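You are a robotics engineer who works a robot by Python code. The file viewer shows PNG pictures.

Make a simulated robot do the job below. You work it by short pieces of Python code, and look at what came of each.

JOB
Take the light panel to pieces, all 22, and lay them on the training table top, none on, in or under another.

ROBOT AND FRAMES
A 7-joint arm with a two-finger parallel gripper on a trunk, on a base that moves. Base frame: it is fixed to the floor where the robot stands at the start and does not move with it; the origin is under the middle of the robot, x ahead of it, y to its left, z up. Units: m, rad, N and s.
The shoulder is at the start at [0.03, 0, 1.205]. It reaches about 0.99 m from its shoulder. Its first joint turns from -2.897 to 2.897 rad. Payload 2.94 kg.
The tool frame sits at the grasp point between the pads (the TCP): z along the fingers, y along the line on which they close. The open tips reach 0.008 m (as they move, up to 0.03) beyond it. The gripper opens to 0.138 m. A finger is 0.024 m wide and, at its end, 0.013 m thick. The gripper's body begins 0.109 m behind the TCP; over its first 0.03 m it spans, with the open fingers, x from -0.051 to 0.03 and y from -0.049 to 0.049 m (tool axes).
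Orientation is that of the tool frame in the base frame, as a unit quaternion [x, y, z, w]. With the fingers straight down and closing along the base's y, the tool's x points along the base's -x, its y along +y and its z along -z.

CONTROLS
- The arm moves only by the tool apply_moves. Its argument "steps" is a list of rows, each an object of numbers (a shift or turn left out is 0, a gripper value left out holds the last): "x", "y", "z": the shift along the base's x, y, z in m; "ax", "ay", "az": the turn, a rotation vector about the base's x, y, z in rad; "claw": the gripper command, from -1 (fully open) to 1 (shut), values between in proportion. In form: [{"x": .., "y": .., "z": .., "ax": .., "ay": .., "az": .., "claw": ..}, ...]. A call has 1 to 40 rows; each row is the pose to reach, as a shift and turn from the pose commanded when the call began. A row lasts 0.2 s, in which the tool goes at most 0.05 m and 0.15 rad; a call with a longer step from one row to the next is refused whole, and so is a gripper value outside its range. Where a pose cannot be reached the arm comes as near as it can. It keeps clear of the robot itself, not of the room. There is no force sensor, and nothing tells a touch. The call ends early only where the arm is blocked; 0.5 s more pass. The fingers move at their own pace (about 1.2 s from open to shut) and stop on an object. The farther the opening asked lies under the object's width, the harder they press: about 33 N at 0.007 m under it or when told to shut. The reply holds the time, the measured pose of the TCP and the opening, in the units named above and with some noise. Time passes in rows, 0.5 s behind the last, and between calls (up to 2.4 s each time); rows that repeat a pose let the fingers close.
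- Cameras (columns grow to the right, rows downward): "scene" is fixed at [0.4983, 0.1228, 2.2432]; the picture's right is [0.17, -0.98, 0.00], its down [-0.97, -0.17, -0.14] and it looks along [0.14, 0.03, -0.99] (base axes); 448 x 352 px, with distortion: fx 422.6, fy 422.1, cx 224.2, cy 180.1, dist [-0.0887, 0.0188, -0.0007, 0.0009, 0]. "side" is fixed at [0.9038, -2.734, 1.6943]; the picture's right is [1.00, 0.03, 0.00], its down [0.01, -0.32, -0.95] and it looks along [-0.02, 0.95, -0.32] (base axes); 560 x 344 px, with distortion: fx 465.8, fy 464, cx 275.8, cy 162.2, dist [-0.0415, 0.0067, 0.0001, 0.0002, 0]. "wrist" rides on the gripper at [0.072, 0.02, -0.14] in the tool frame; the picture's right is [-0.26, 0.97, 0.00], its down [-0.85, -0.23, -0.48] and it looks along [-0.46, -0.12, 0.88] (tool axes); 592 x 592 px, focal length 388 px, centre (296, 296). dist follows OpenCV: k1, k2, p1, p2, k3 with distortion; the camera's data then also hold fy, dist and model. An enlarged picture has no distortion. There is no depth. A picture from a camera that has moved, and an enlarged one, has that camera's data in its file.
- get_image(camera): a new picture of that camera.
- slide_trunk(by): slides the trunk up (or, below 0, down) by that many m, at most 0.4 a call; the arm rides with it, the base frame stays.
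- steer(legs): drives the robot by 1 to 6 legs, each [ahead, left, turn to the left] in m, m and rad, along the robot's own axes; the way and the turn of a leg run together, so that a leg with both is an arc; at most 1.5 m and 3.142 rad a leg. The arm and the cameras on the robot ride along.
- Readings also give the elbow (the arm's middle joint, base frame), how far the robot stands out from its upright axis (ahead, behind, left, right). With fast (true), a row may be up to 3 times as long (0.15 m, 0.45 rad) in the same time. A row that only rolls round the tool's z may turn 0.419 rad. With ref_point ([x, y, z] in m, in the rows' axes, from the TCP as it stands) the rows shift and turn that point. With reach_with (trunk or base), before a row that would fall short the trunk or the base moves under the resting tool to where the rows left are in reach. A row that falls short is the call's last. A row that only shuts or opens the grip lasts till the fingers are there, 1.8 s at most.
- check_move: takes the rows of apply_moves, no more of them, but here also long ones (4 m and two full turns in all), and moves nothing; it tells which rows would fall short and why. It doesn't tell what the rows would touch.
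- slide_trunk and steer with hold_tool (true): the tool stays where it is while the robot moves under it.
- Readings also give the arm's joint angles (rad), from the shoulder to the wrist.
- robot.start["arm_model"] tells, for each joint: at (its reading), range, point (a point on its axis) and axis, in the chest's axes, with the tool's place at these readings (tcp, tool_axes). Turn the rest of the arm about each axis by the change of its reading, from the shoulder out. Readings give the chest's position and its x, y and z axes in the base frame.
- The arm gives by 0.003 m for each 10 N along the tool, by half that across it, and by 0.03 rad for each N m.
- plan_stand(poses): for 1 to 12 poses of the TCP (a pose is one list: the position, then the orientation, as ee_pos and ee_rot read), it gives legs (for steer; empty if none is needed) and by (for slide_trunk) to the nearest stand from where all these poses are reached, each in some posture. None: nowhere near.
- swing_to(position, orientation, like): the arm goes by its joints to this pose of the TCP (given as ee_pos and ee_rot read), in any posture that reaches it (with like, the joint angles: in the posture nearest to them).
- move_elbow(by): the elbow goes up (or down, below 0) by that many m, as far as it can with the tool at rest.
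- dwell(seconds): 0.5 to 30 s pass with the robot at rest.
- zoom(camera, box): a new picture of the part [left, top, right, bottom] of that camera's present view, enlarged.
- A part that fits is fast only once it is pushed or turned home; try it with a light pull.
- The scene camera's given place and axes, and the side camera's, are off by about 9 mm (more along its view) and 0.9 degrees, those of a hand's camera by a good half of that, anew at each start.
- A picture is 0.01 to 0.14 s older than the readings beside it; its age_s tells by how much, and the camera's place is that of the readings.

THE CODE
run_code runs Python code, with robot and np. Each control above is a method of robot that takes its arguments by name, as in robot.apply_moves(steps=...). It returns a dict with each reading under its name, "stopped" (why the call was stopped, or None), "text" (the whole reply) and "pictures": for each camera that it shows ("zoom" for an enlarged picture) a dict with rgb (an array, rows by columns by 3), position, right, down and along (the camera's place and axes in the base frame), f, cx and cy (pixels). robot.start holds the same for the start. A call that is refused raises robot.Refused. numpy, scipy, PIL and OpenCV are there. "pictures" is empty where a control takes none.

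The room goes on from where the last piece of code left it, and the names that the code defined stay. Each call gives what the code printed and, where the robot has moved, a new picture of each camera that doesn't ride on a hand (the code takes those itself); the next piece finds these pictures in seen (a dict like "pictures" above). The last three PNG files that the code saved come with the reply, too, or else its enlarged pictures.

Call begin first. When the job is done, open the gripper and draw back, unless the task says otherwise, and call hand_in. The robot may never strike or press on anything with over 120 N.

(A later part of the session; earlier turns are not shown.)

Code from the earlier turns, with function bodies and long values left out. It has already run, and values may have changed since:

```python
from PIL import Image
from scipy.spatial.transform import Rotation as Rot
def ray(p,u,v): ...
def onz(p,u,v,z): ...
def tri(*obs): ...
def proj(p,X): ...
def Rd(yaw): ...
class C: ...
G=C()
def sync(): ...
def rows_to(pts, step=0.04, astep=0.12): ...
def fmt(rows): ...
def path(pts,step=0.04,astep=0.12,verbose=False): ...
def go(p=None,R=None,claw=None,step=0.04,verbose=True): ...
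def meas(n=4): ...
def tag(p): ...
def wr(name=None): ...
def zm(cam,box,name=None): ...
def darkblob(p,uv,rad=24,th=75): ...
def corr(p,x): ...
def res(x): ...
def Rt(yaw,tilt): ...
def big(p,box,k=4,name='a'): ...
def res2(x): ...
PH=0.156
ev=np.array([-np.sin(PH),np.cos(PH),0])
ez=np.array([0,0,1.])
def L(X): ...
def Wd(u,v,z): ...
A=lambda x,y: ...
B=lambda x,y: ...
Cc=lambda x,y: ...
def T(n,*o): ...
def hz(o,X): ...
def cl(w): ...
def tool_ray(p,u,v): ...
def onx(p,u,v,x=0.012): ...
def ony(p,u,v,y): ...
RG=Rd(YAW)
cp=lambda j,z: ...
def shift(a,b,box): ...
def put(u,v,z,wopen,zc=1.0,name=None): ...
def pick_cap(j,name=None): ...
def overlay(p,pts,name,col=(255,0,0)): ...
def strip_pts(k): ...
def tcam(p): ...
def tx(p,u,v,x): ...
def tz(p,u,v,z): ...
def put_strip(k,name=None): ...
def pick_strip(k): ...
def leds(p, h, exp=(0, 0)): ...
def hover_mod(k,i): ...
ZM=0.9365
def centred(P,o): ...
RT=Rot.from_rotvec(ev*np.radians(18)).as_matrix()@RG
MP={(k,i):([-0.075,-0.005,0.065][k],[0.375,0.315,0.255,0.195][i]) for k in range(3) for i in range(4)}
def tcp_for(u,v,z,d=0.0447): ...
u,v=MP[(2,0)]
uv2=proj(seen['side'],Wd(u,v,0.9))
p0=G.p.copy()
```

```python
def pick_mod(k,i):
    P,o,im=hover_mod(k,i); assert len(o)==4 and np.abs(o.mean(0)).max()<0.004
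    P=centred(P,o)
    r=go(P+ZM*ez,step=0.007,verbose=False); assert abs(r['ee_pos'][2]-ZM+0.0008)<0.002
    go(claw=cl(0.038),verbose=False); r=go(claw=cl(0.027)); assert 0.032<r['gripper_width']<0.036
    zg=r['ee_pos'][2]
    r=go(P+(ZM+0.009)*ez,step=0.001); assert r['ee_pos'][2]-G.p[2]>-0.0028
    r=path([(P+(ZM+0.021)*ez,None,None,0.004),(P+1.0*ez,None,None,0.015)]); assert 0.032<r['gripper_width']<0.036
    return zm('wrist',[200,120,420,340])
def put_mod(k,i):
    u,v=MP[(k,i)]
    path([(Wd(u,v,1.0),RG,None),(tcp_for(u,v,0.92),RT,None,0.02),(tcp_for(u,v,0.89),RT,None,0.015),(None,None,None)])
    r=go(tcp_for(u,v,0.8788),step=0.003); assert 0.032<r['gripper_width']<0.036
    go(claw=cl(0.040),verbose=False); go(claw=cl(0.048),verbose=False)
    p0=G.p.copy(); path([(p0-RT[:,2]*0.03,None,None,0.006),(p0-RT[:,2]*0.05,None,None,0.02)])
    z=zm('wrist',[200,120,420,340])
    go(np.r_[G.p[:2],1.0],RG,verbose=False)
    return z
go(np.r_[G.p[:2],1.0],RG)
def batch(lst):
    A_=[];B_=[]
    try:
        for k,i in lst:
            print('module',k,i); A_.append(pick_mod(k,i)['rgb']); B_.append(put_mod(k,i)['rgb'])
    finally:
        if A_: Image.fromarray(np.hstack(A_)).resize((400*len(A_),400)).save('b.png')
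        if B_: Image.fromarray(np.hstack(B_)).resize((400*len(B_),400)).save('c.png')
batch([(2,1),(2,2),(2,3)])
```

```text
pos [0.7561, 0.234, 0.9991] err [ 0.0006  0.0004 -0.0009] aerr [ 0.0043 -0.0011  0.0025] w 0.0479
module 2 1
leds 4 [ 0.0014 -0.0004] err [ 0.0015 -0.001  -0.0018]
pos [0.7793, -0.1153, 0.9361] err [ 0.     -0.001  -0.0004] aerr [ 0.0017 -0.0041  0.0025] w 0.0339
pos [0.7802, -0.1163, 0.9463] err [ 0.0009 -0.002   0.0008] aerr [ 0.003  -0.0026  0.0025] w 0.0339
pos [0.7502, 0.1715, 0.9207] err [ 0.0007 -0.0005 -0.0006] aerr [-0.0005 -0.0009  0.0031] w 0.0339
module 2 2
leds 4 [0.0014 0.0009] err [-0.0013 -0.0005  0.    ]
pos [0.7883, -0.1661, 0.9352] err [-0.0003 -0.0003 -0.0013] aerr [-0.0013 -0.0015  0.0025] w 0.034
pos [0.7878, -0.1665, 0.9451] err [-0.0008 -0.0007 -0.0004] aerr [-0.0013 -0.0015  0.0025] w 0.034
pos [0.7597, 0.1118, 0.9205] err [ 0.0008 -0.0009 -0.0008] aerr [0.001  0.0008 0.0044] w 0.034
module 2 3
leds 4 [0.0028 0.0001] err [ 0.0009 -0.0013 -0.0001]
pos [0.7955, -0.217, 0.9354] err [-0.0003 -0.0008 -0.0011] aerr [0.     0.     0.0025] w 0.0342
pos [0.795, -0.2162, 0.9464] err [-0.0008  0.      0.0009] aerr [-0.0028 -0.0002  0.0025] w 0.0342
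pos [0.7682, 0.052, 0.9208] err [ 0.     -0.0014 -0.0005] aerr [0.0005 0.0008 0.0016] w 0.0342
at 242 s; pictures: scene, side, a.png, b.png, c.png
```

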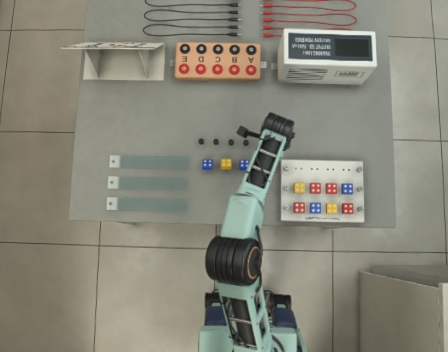

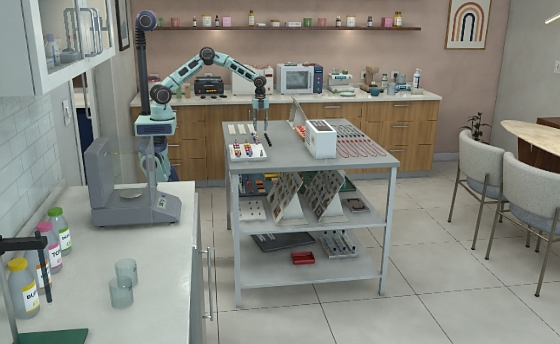

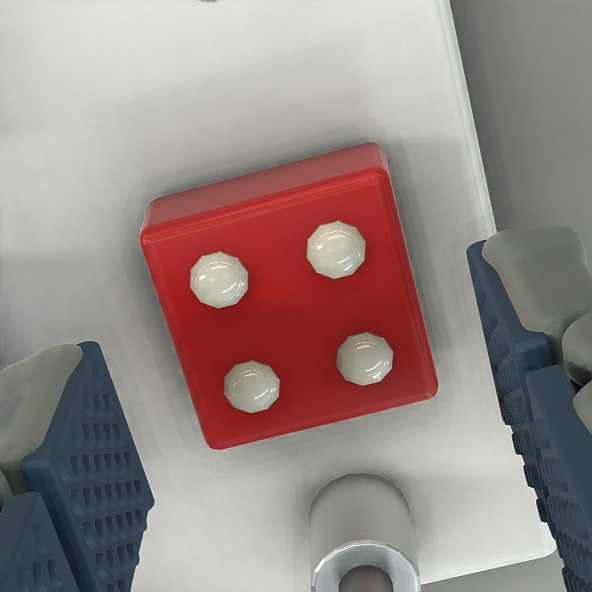

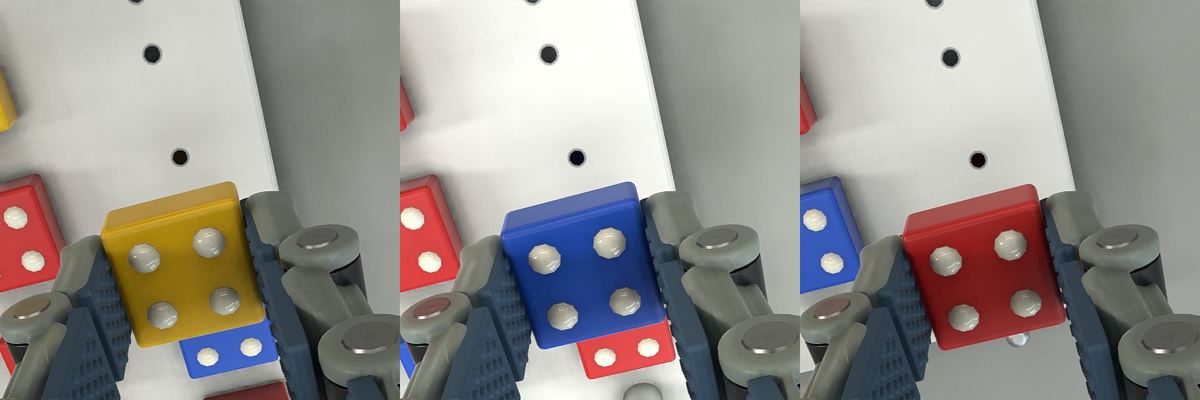

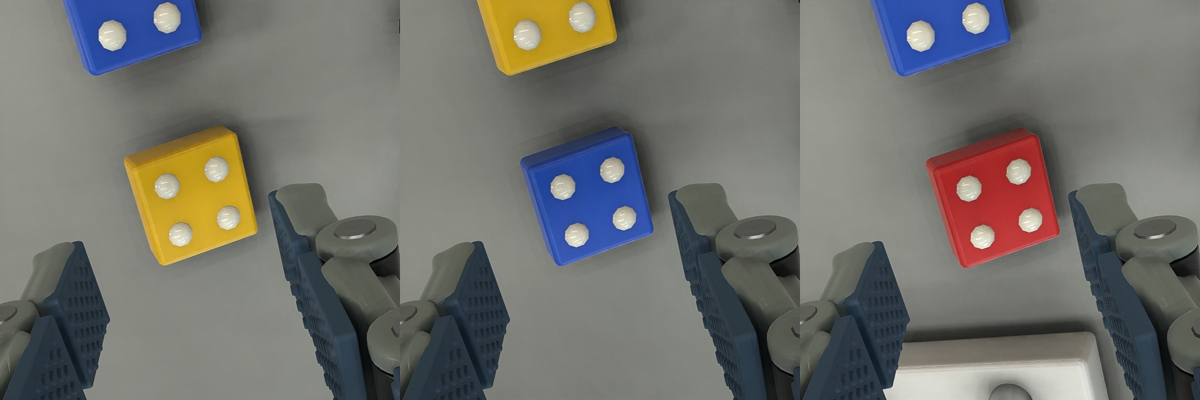

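```python
MP={(k,i):([-0.081,-0.008,0.065][k],[0.375,0.315,0.255,0.195][i]) for k in range(3) for i in range(4)}
VM=[0.079,0.0272,-0.0248,-0.0765]
batch([(1,0),(1,1),(1,2),(1,3)])
```

```text
module 1 0
leds 4 [-0.0007  0.0011] err [-0.0002  0.0001 -0.0006]
pos [0.7082, -0.0741, 0.9366] err [-0.0009 -0.0001  0.0001] aerr [-0.0046  0.0039  0.0025] w 0.0342
pos [0.709, -0.0751, 0.9458] err [-0.0001 -0.0011  0.0003] aerr [-0.0028 -0.0002  0.0041] w 0.0342
pos [0.6682, 0.2193, 0.92] err [ 0.0001 -0.0006 -0.0013] aerr [ 0.0035 -0.0018  0.0012] w 0.0342
module 1 1
leds 4 [ 0.0001 -0.0001] err [ 0.0019 -0.0013 -0.0015]
pos [0.7162, -0.1265, 0.9364] err [ 0.0003 -0.002  -0.0001] aerr [-0.0011 -0.0043  0.0025] w 0.034
pos [0.716, -0.1258, 0.944] err [ 0.0001 -0.0013 -0.0015] aerr [ 0.0017 -0.0041  0.0025] w 0.034
pos [0.6773, 0.1598, 0.9223] err [-0.0001 -0.0008  0.001 ] aerr [0.0038 0.001  0.004 ] w 0.034
module 1 2
leds 4 [-0.0009  0.0015] err [-0.0002 -0.0002  0.0001]
pos [0.7246, -0.1763, 0.9359] err [-0.0011  0.0004 -0.0006] aerr [-0.0033  0.0054 -0.0003] w 0.0339
pos [0.7258, -0.1774, 0.945] err [ 0.0001 -0.0007 -0.0005] aerr [-0.0013 -0.0015  0.0012] w 0.0339
pos [0.6872, 0.1007, 0.9199] err [ 0.0005 -0.0006 -0.0014] aerr [ 0.0001  0.0007 -0.0012] w 0.0339
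module 1 3
leds 4 [-0.0012  0.0016] err [ 0.0008  0.     -0.0005]
pos [0.7346, -0.2288, 0.9356] err [ 0.0008 -0.0007 -0.0009] aerr [-0.0002  0.0028 -0.0003] w 0.034
pos [0.7343, -0.2278, 0.9451] err [ 0.0005  0.0003 -0.0004] aerr [-0.0024 -0.0059  0.0025] w 0.034
pos [0.695, 0.0411, 0.9207] err [-0.0011 -0.001  -0.0006] aerr [0.0038 0.001  0.004 ] w 0.034
at 312 s; pictures: scene, side, a.png, b.png, c.png
```

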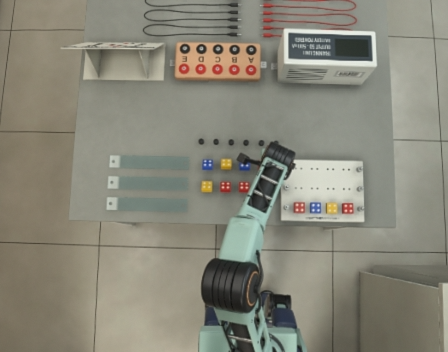

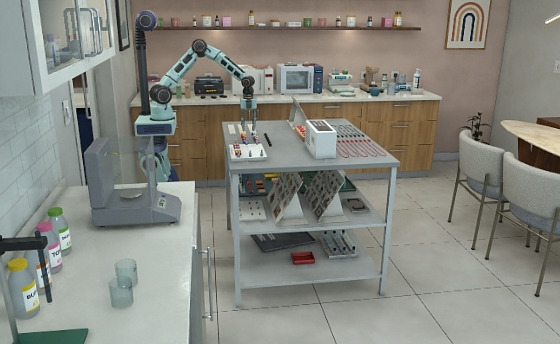

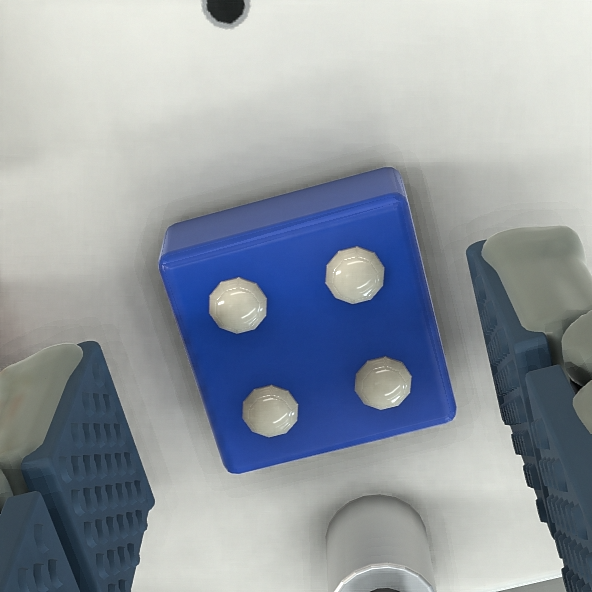

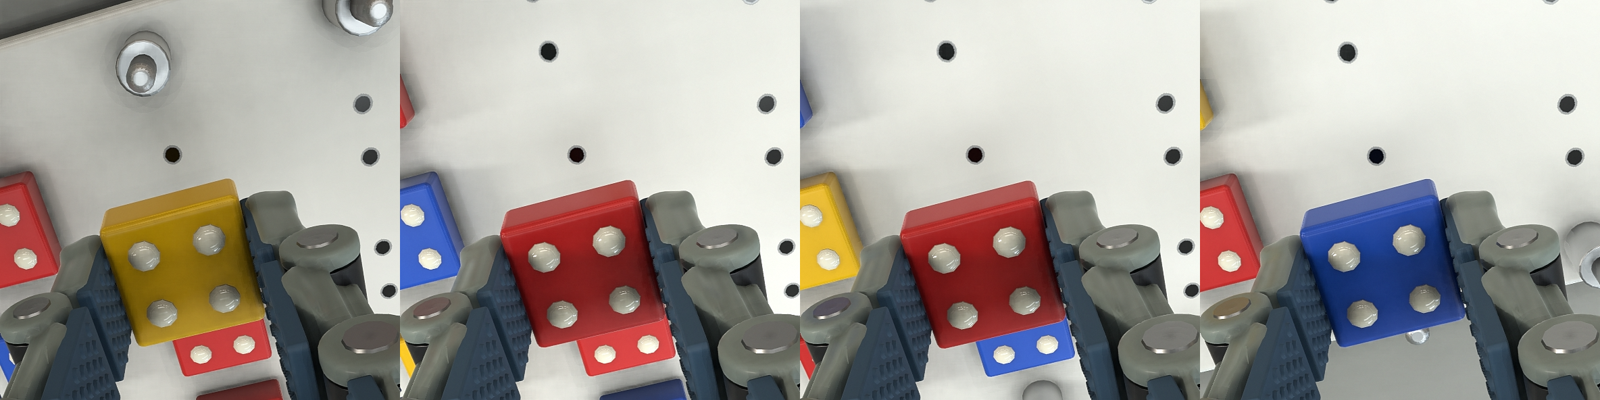

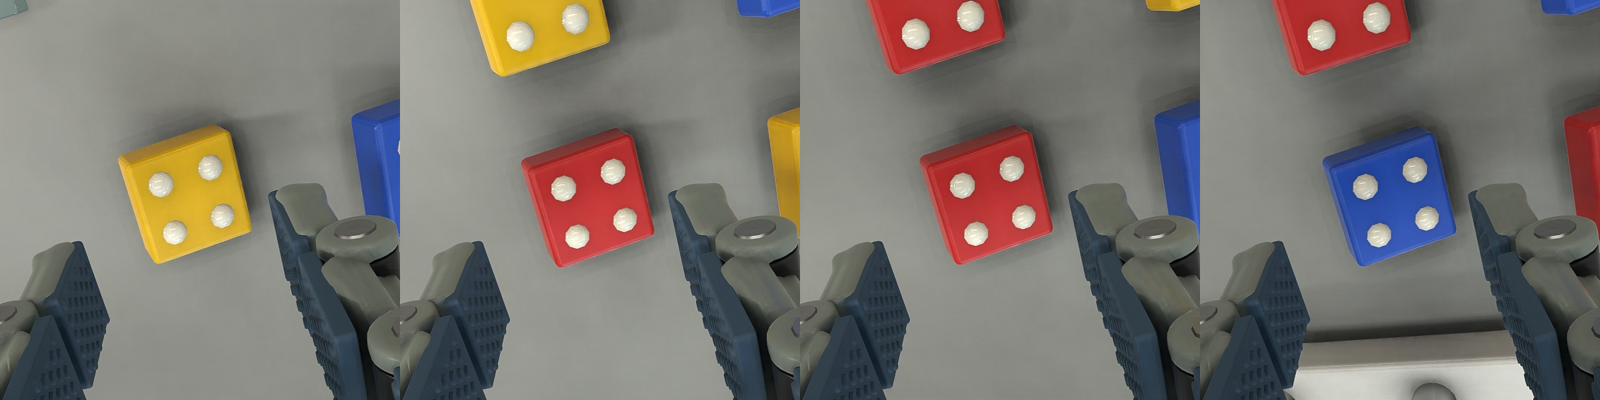

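```python
batch([(0,0),(0,1),(0,2),(0,3)])
```

```text
module 0 0
leds 4 [0.0004 0.0011] err [ 0.0004 -0.0018  0.0008]
pos [0.6448, -0.0841, 0.9364] err [-0.0004 -0.0012 -0.0001] aerr [0.0026 0.003  0.0054] w 0.0341
pos [0.6457, -0.0842, 0.9444] err [ 0.0005 -0.0013 -0.0011] aerr [0.0026 0.003  0.0054] w 0.0341
pos [0.5963, 0.2077, 0.9208] err [ 0.0003 -0.0008 -0.0005] aerr [ 0.0025 -0.0005  0.0042] w 0.0341
module 0 1
leds 4 [-0.0014  0.0019] err [-0.0002 -0.0011 -0.0002]
pos [0.6554, -0.1361, 0.9353] err [ 0.001  -0.0003 -0.0012] aerr [-0.0026 -0.003   0.0041] w 0.0341
pos [0.6542, -0.1372, 0.945] err [-0.0002 -0.0014 -0.0005] aerr [-0.0026 -0.003   0.0041] w 0.0341
pos [0.6069, 0.1488, 0.9196] err [ 0.0016 -0.0005 -0.0017] aerr [-0.0005  0.0021  0.0046] w 0.0341
module 0 2
leds 4 [-0.0003  0.0019] err [ 0.0002 -0.0015 -0.0009]
pos [0.6625, -0.1868, 0.934] err [ 0.0002 -0.0007 -0.0025] aerr [ 0.0015 -0.0013  0.0041] w 0.034
pos [0.6645, -0.1877, 0.9452] err [ 0.0022 -0.0016 -0.0003] aerr [ 0.0015 -0.0013  0.0054] w 0.034
pos [0.6162, 0.0891, 0.9209] err [ 0.0016 -0.0009 -0.0004] aerr [ 0.0025 -0.0005  0.0042] w 0.034
module 0 3
leds 4 [-0.0019  0.0033] err [-0.0011  0.0006 -0.0002]
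pos [0.6716, -0.2401, 0.9354] err [-0.0004 -0.0016 -0.0011] aerr [-0.0004  0.0056  0.0025] w 0.0341
pos [0.6721, -0.2406, 0.9446] err [ 0.0001 -0.0021 -0.0009] aerr [0.0009 0.0072 0.0025] w 0.0341
pos [0.6251, 0.0295, 0.921] err [ 0.0012 -0.0012 -0.0003] aerr [ 0.0023 -0.0063 -0.    ] w 0.0341
at 379 s; pictures: scene, side, a.png, b.png, c.png
```

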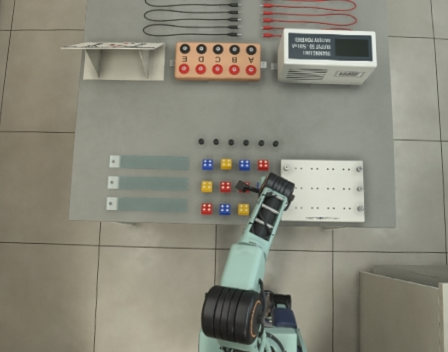

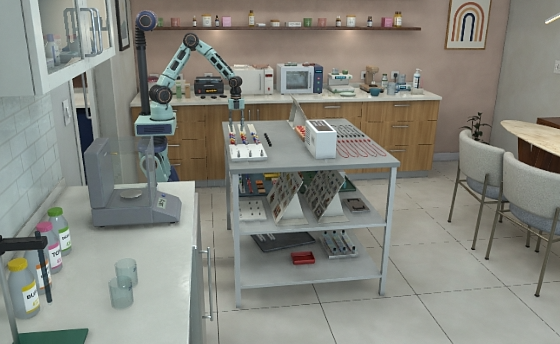

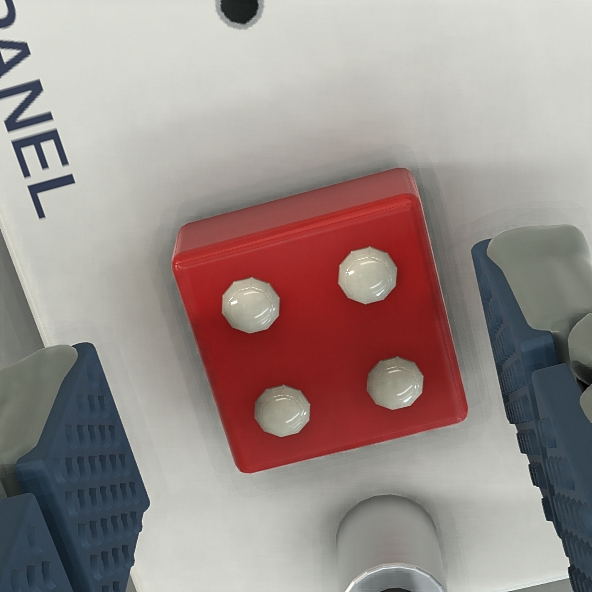

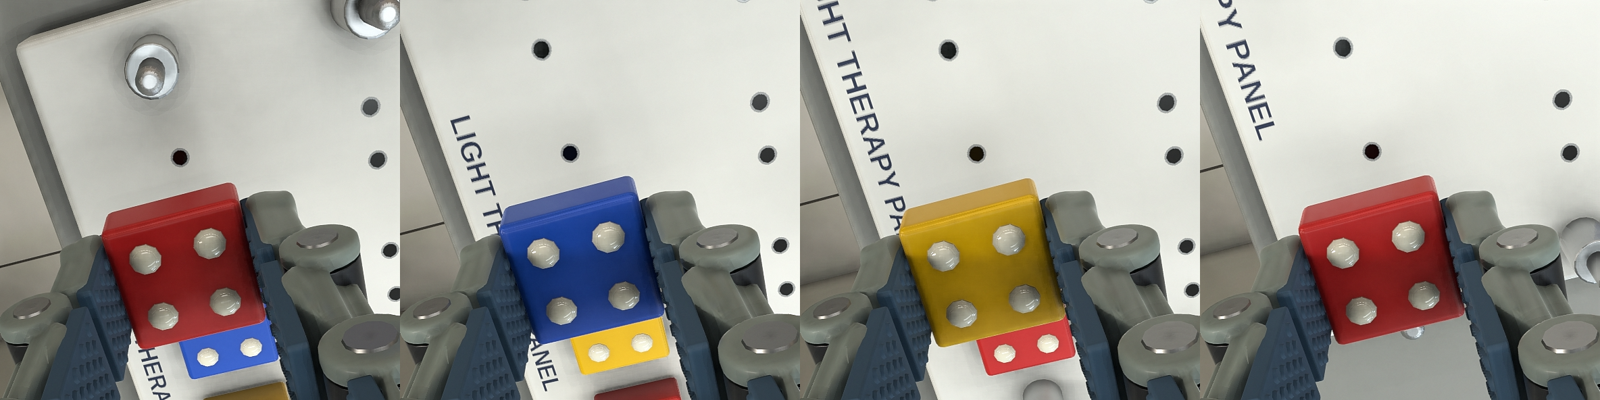

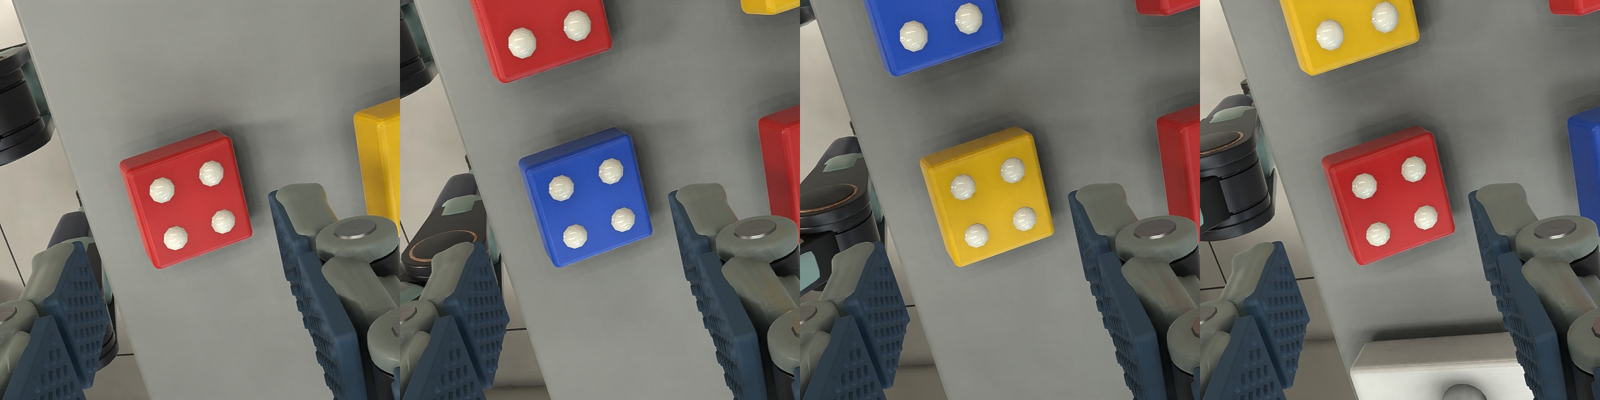

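```python
go(np.r_[G.p[:2],1.12],RG); go(claw=-1)
go(Wd(-0.20,0.25,1.21),Rd(PH))
robot.dwell(seconds=3)
wr('a'); zm('scene',[60,110,400,250],'b'); zm('side',[212,112,302,172],'c');
```

```text
pos [0.6417, 0.0315, 1.1193] err [ 0.0025 -0.0016 -0.0007] aerr [-0.0028 -0.0002  0.0012] w 0.048
pos [0.6417, 0.0315, 1.1191] err [ 0.0025 -0.0016 -0.0009] aerr [-0.0028 -0.0002  0.0012] w 0.1379
pos [0.4847, 0.0621, 1.2092] err [ 0.0005 -0.0023 -0.0008] aerr [ 0.     -0.      0.0061] w 0.1379
at 387 s; pictures: scene, side, a.png, b.png, c.png
```

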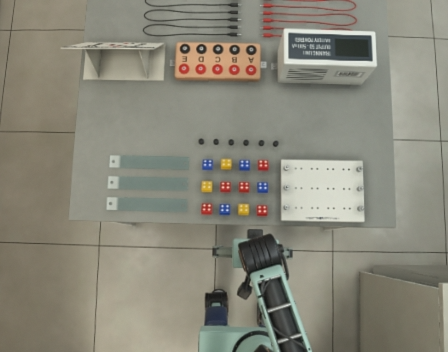

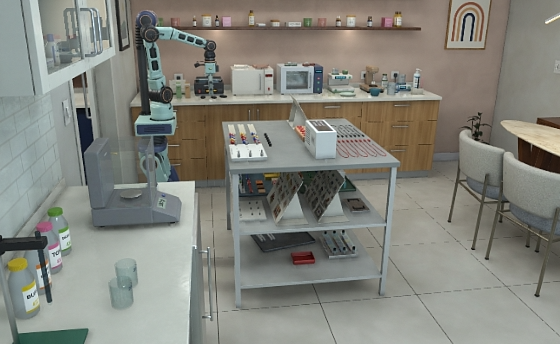

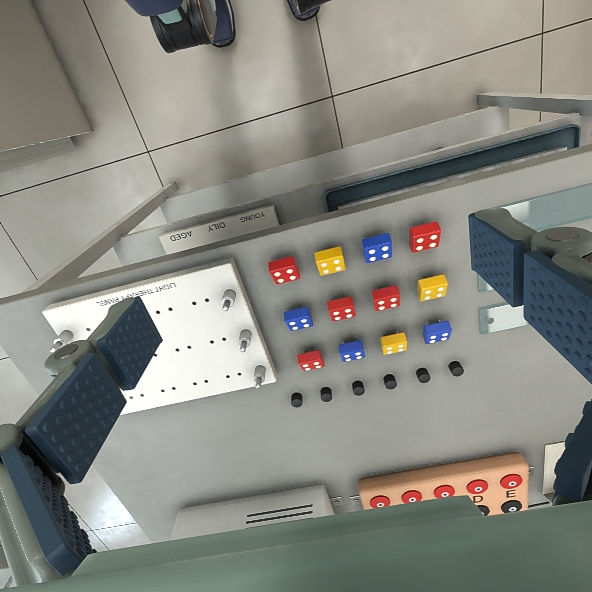

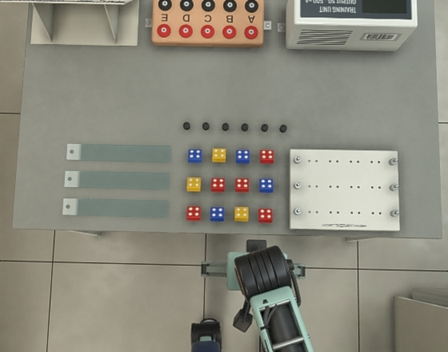

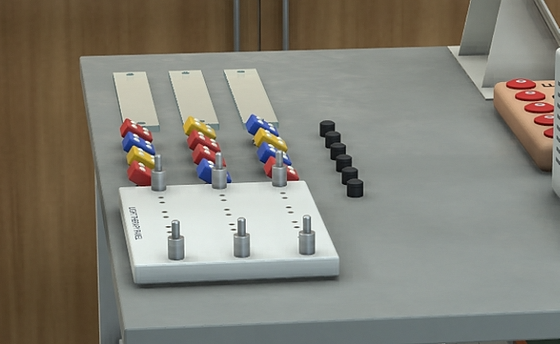

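Request:
hand_in()

```text
Handed in.
```

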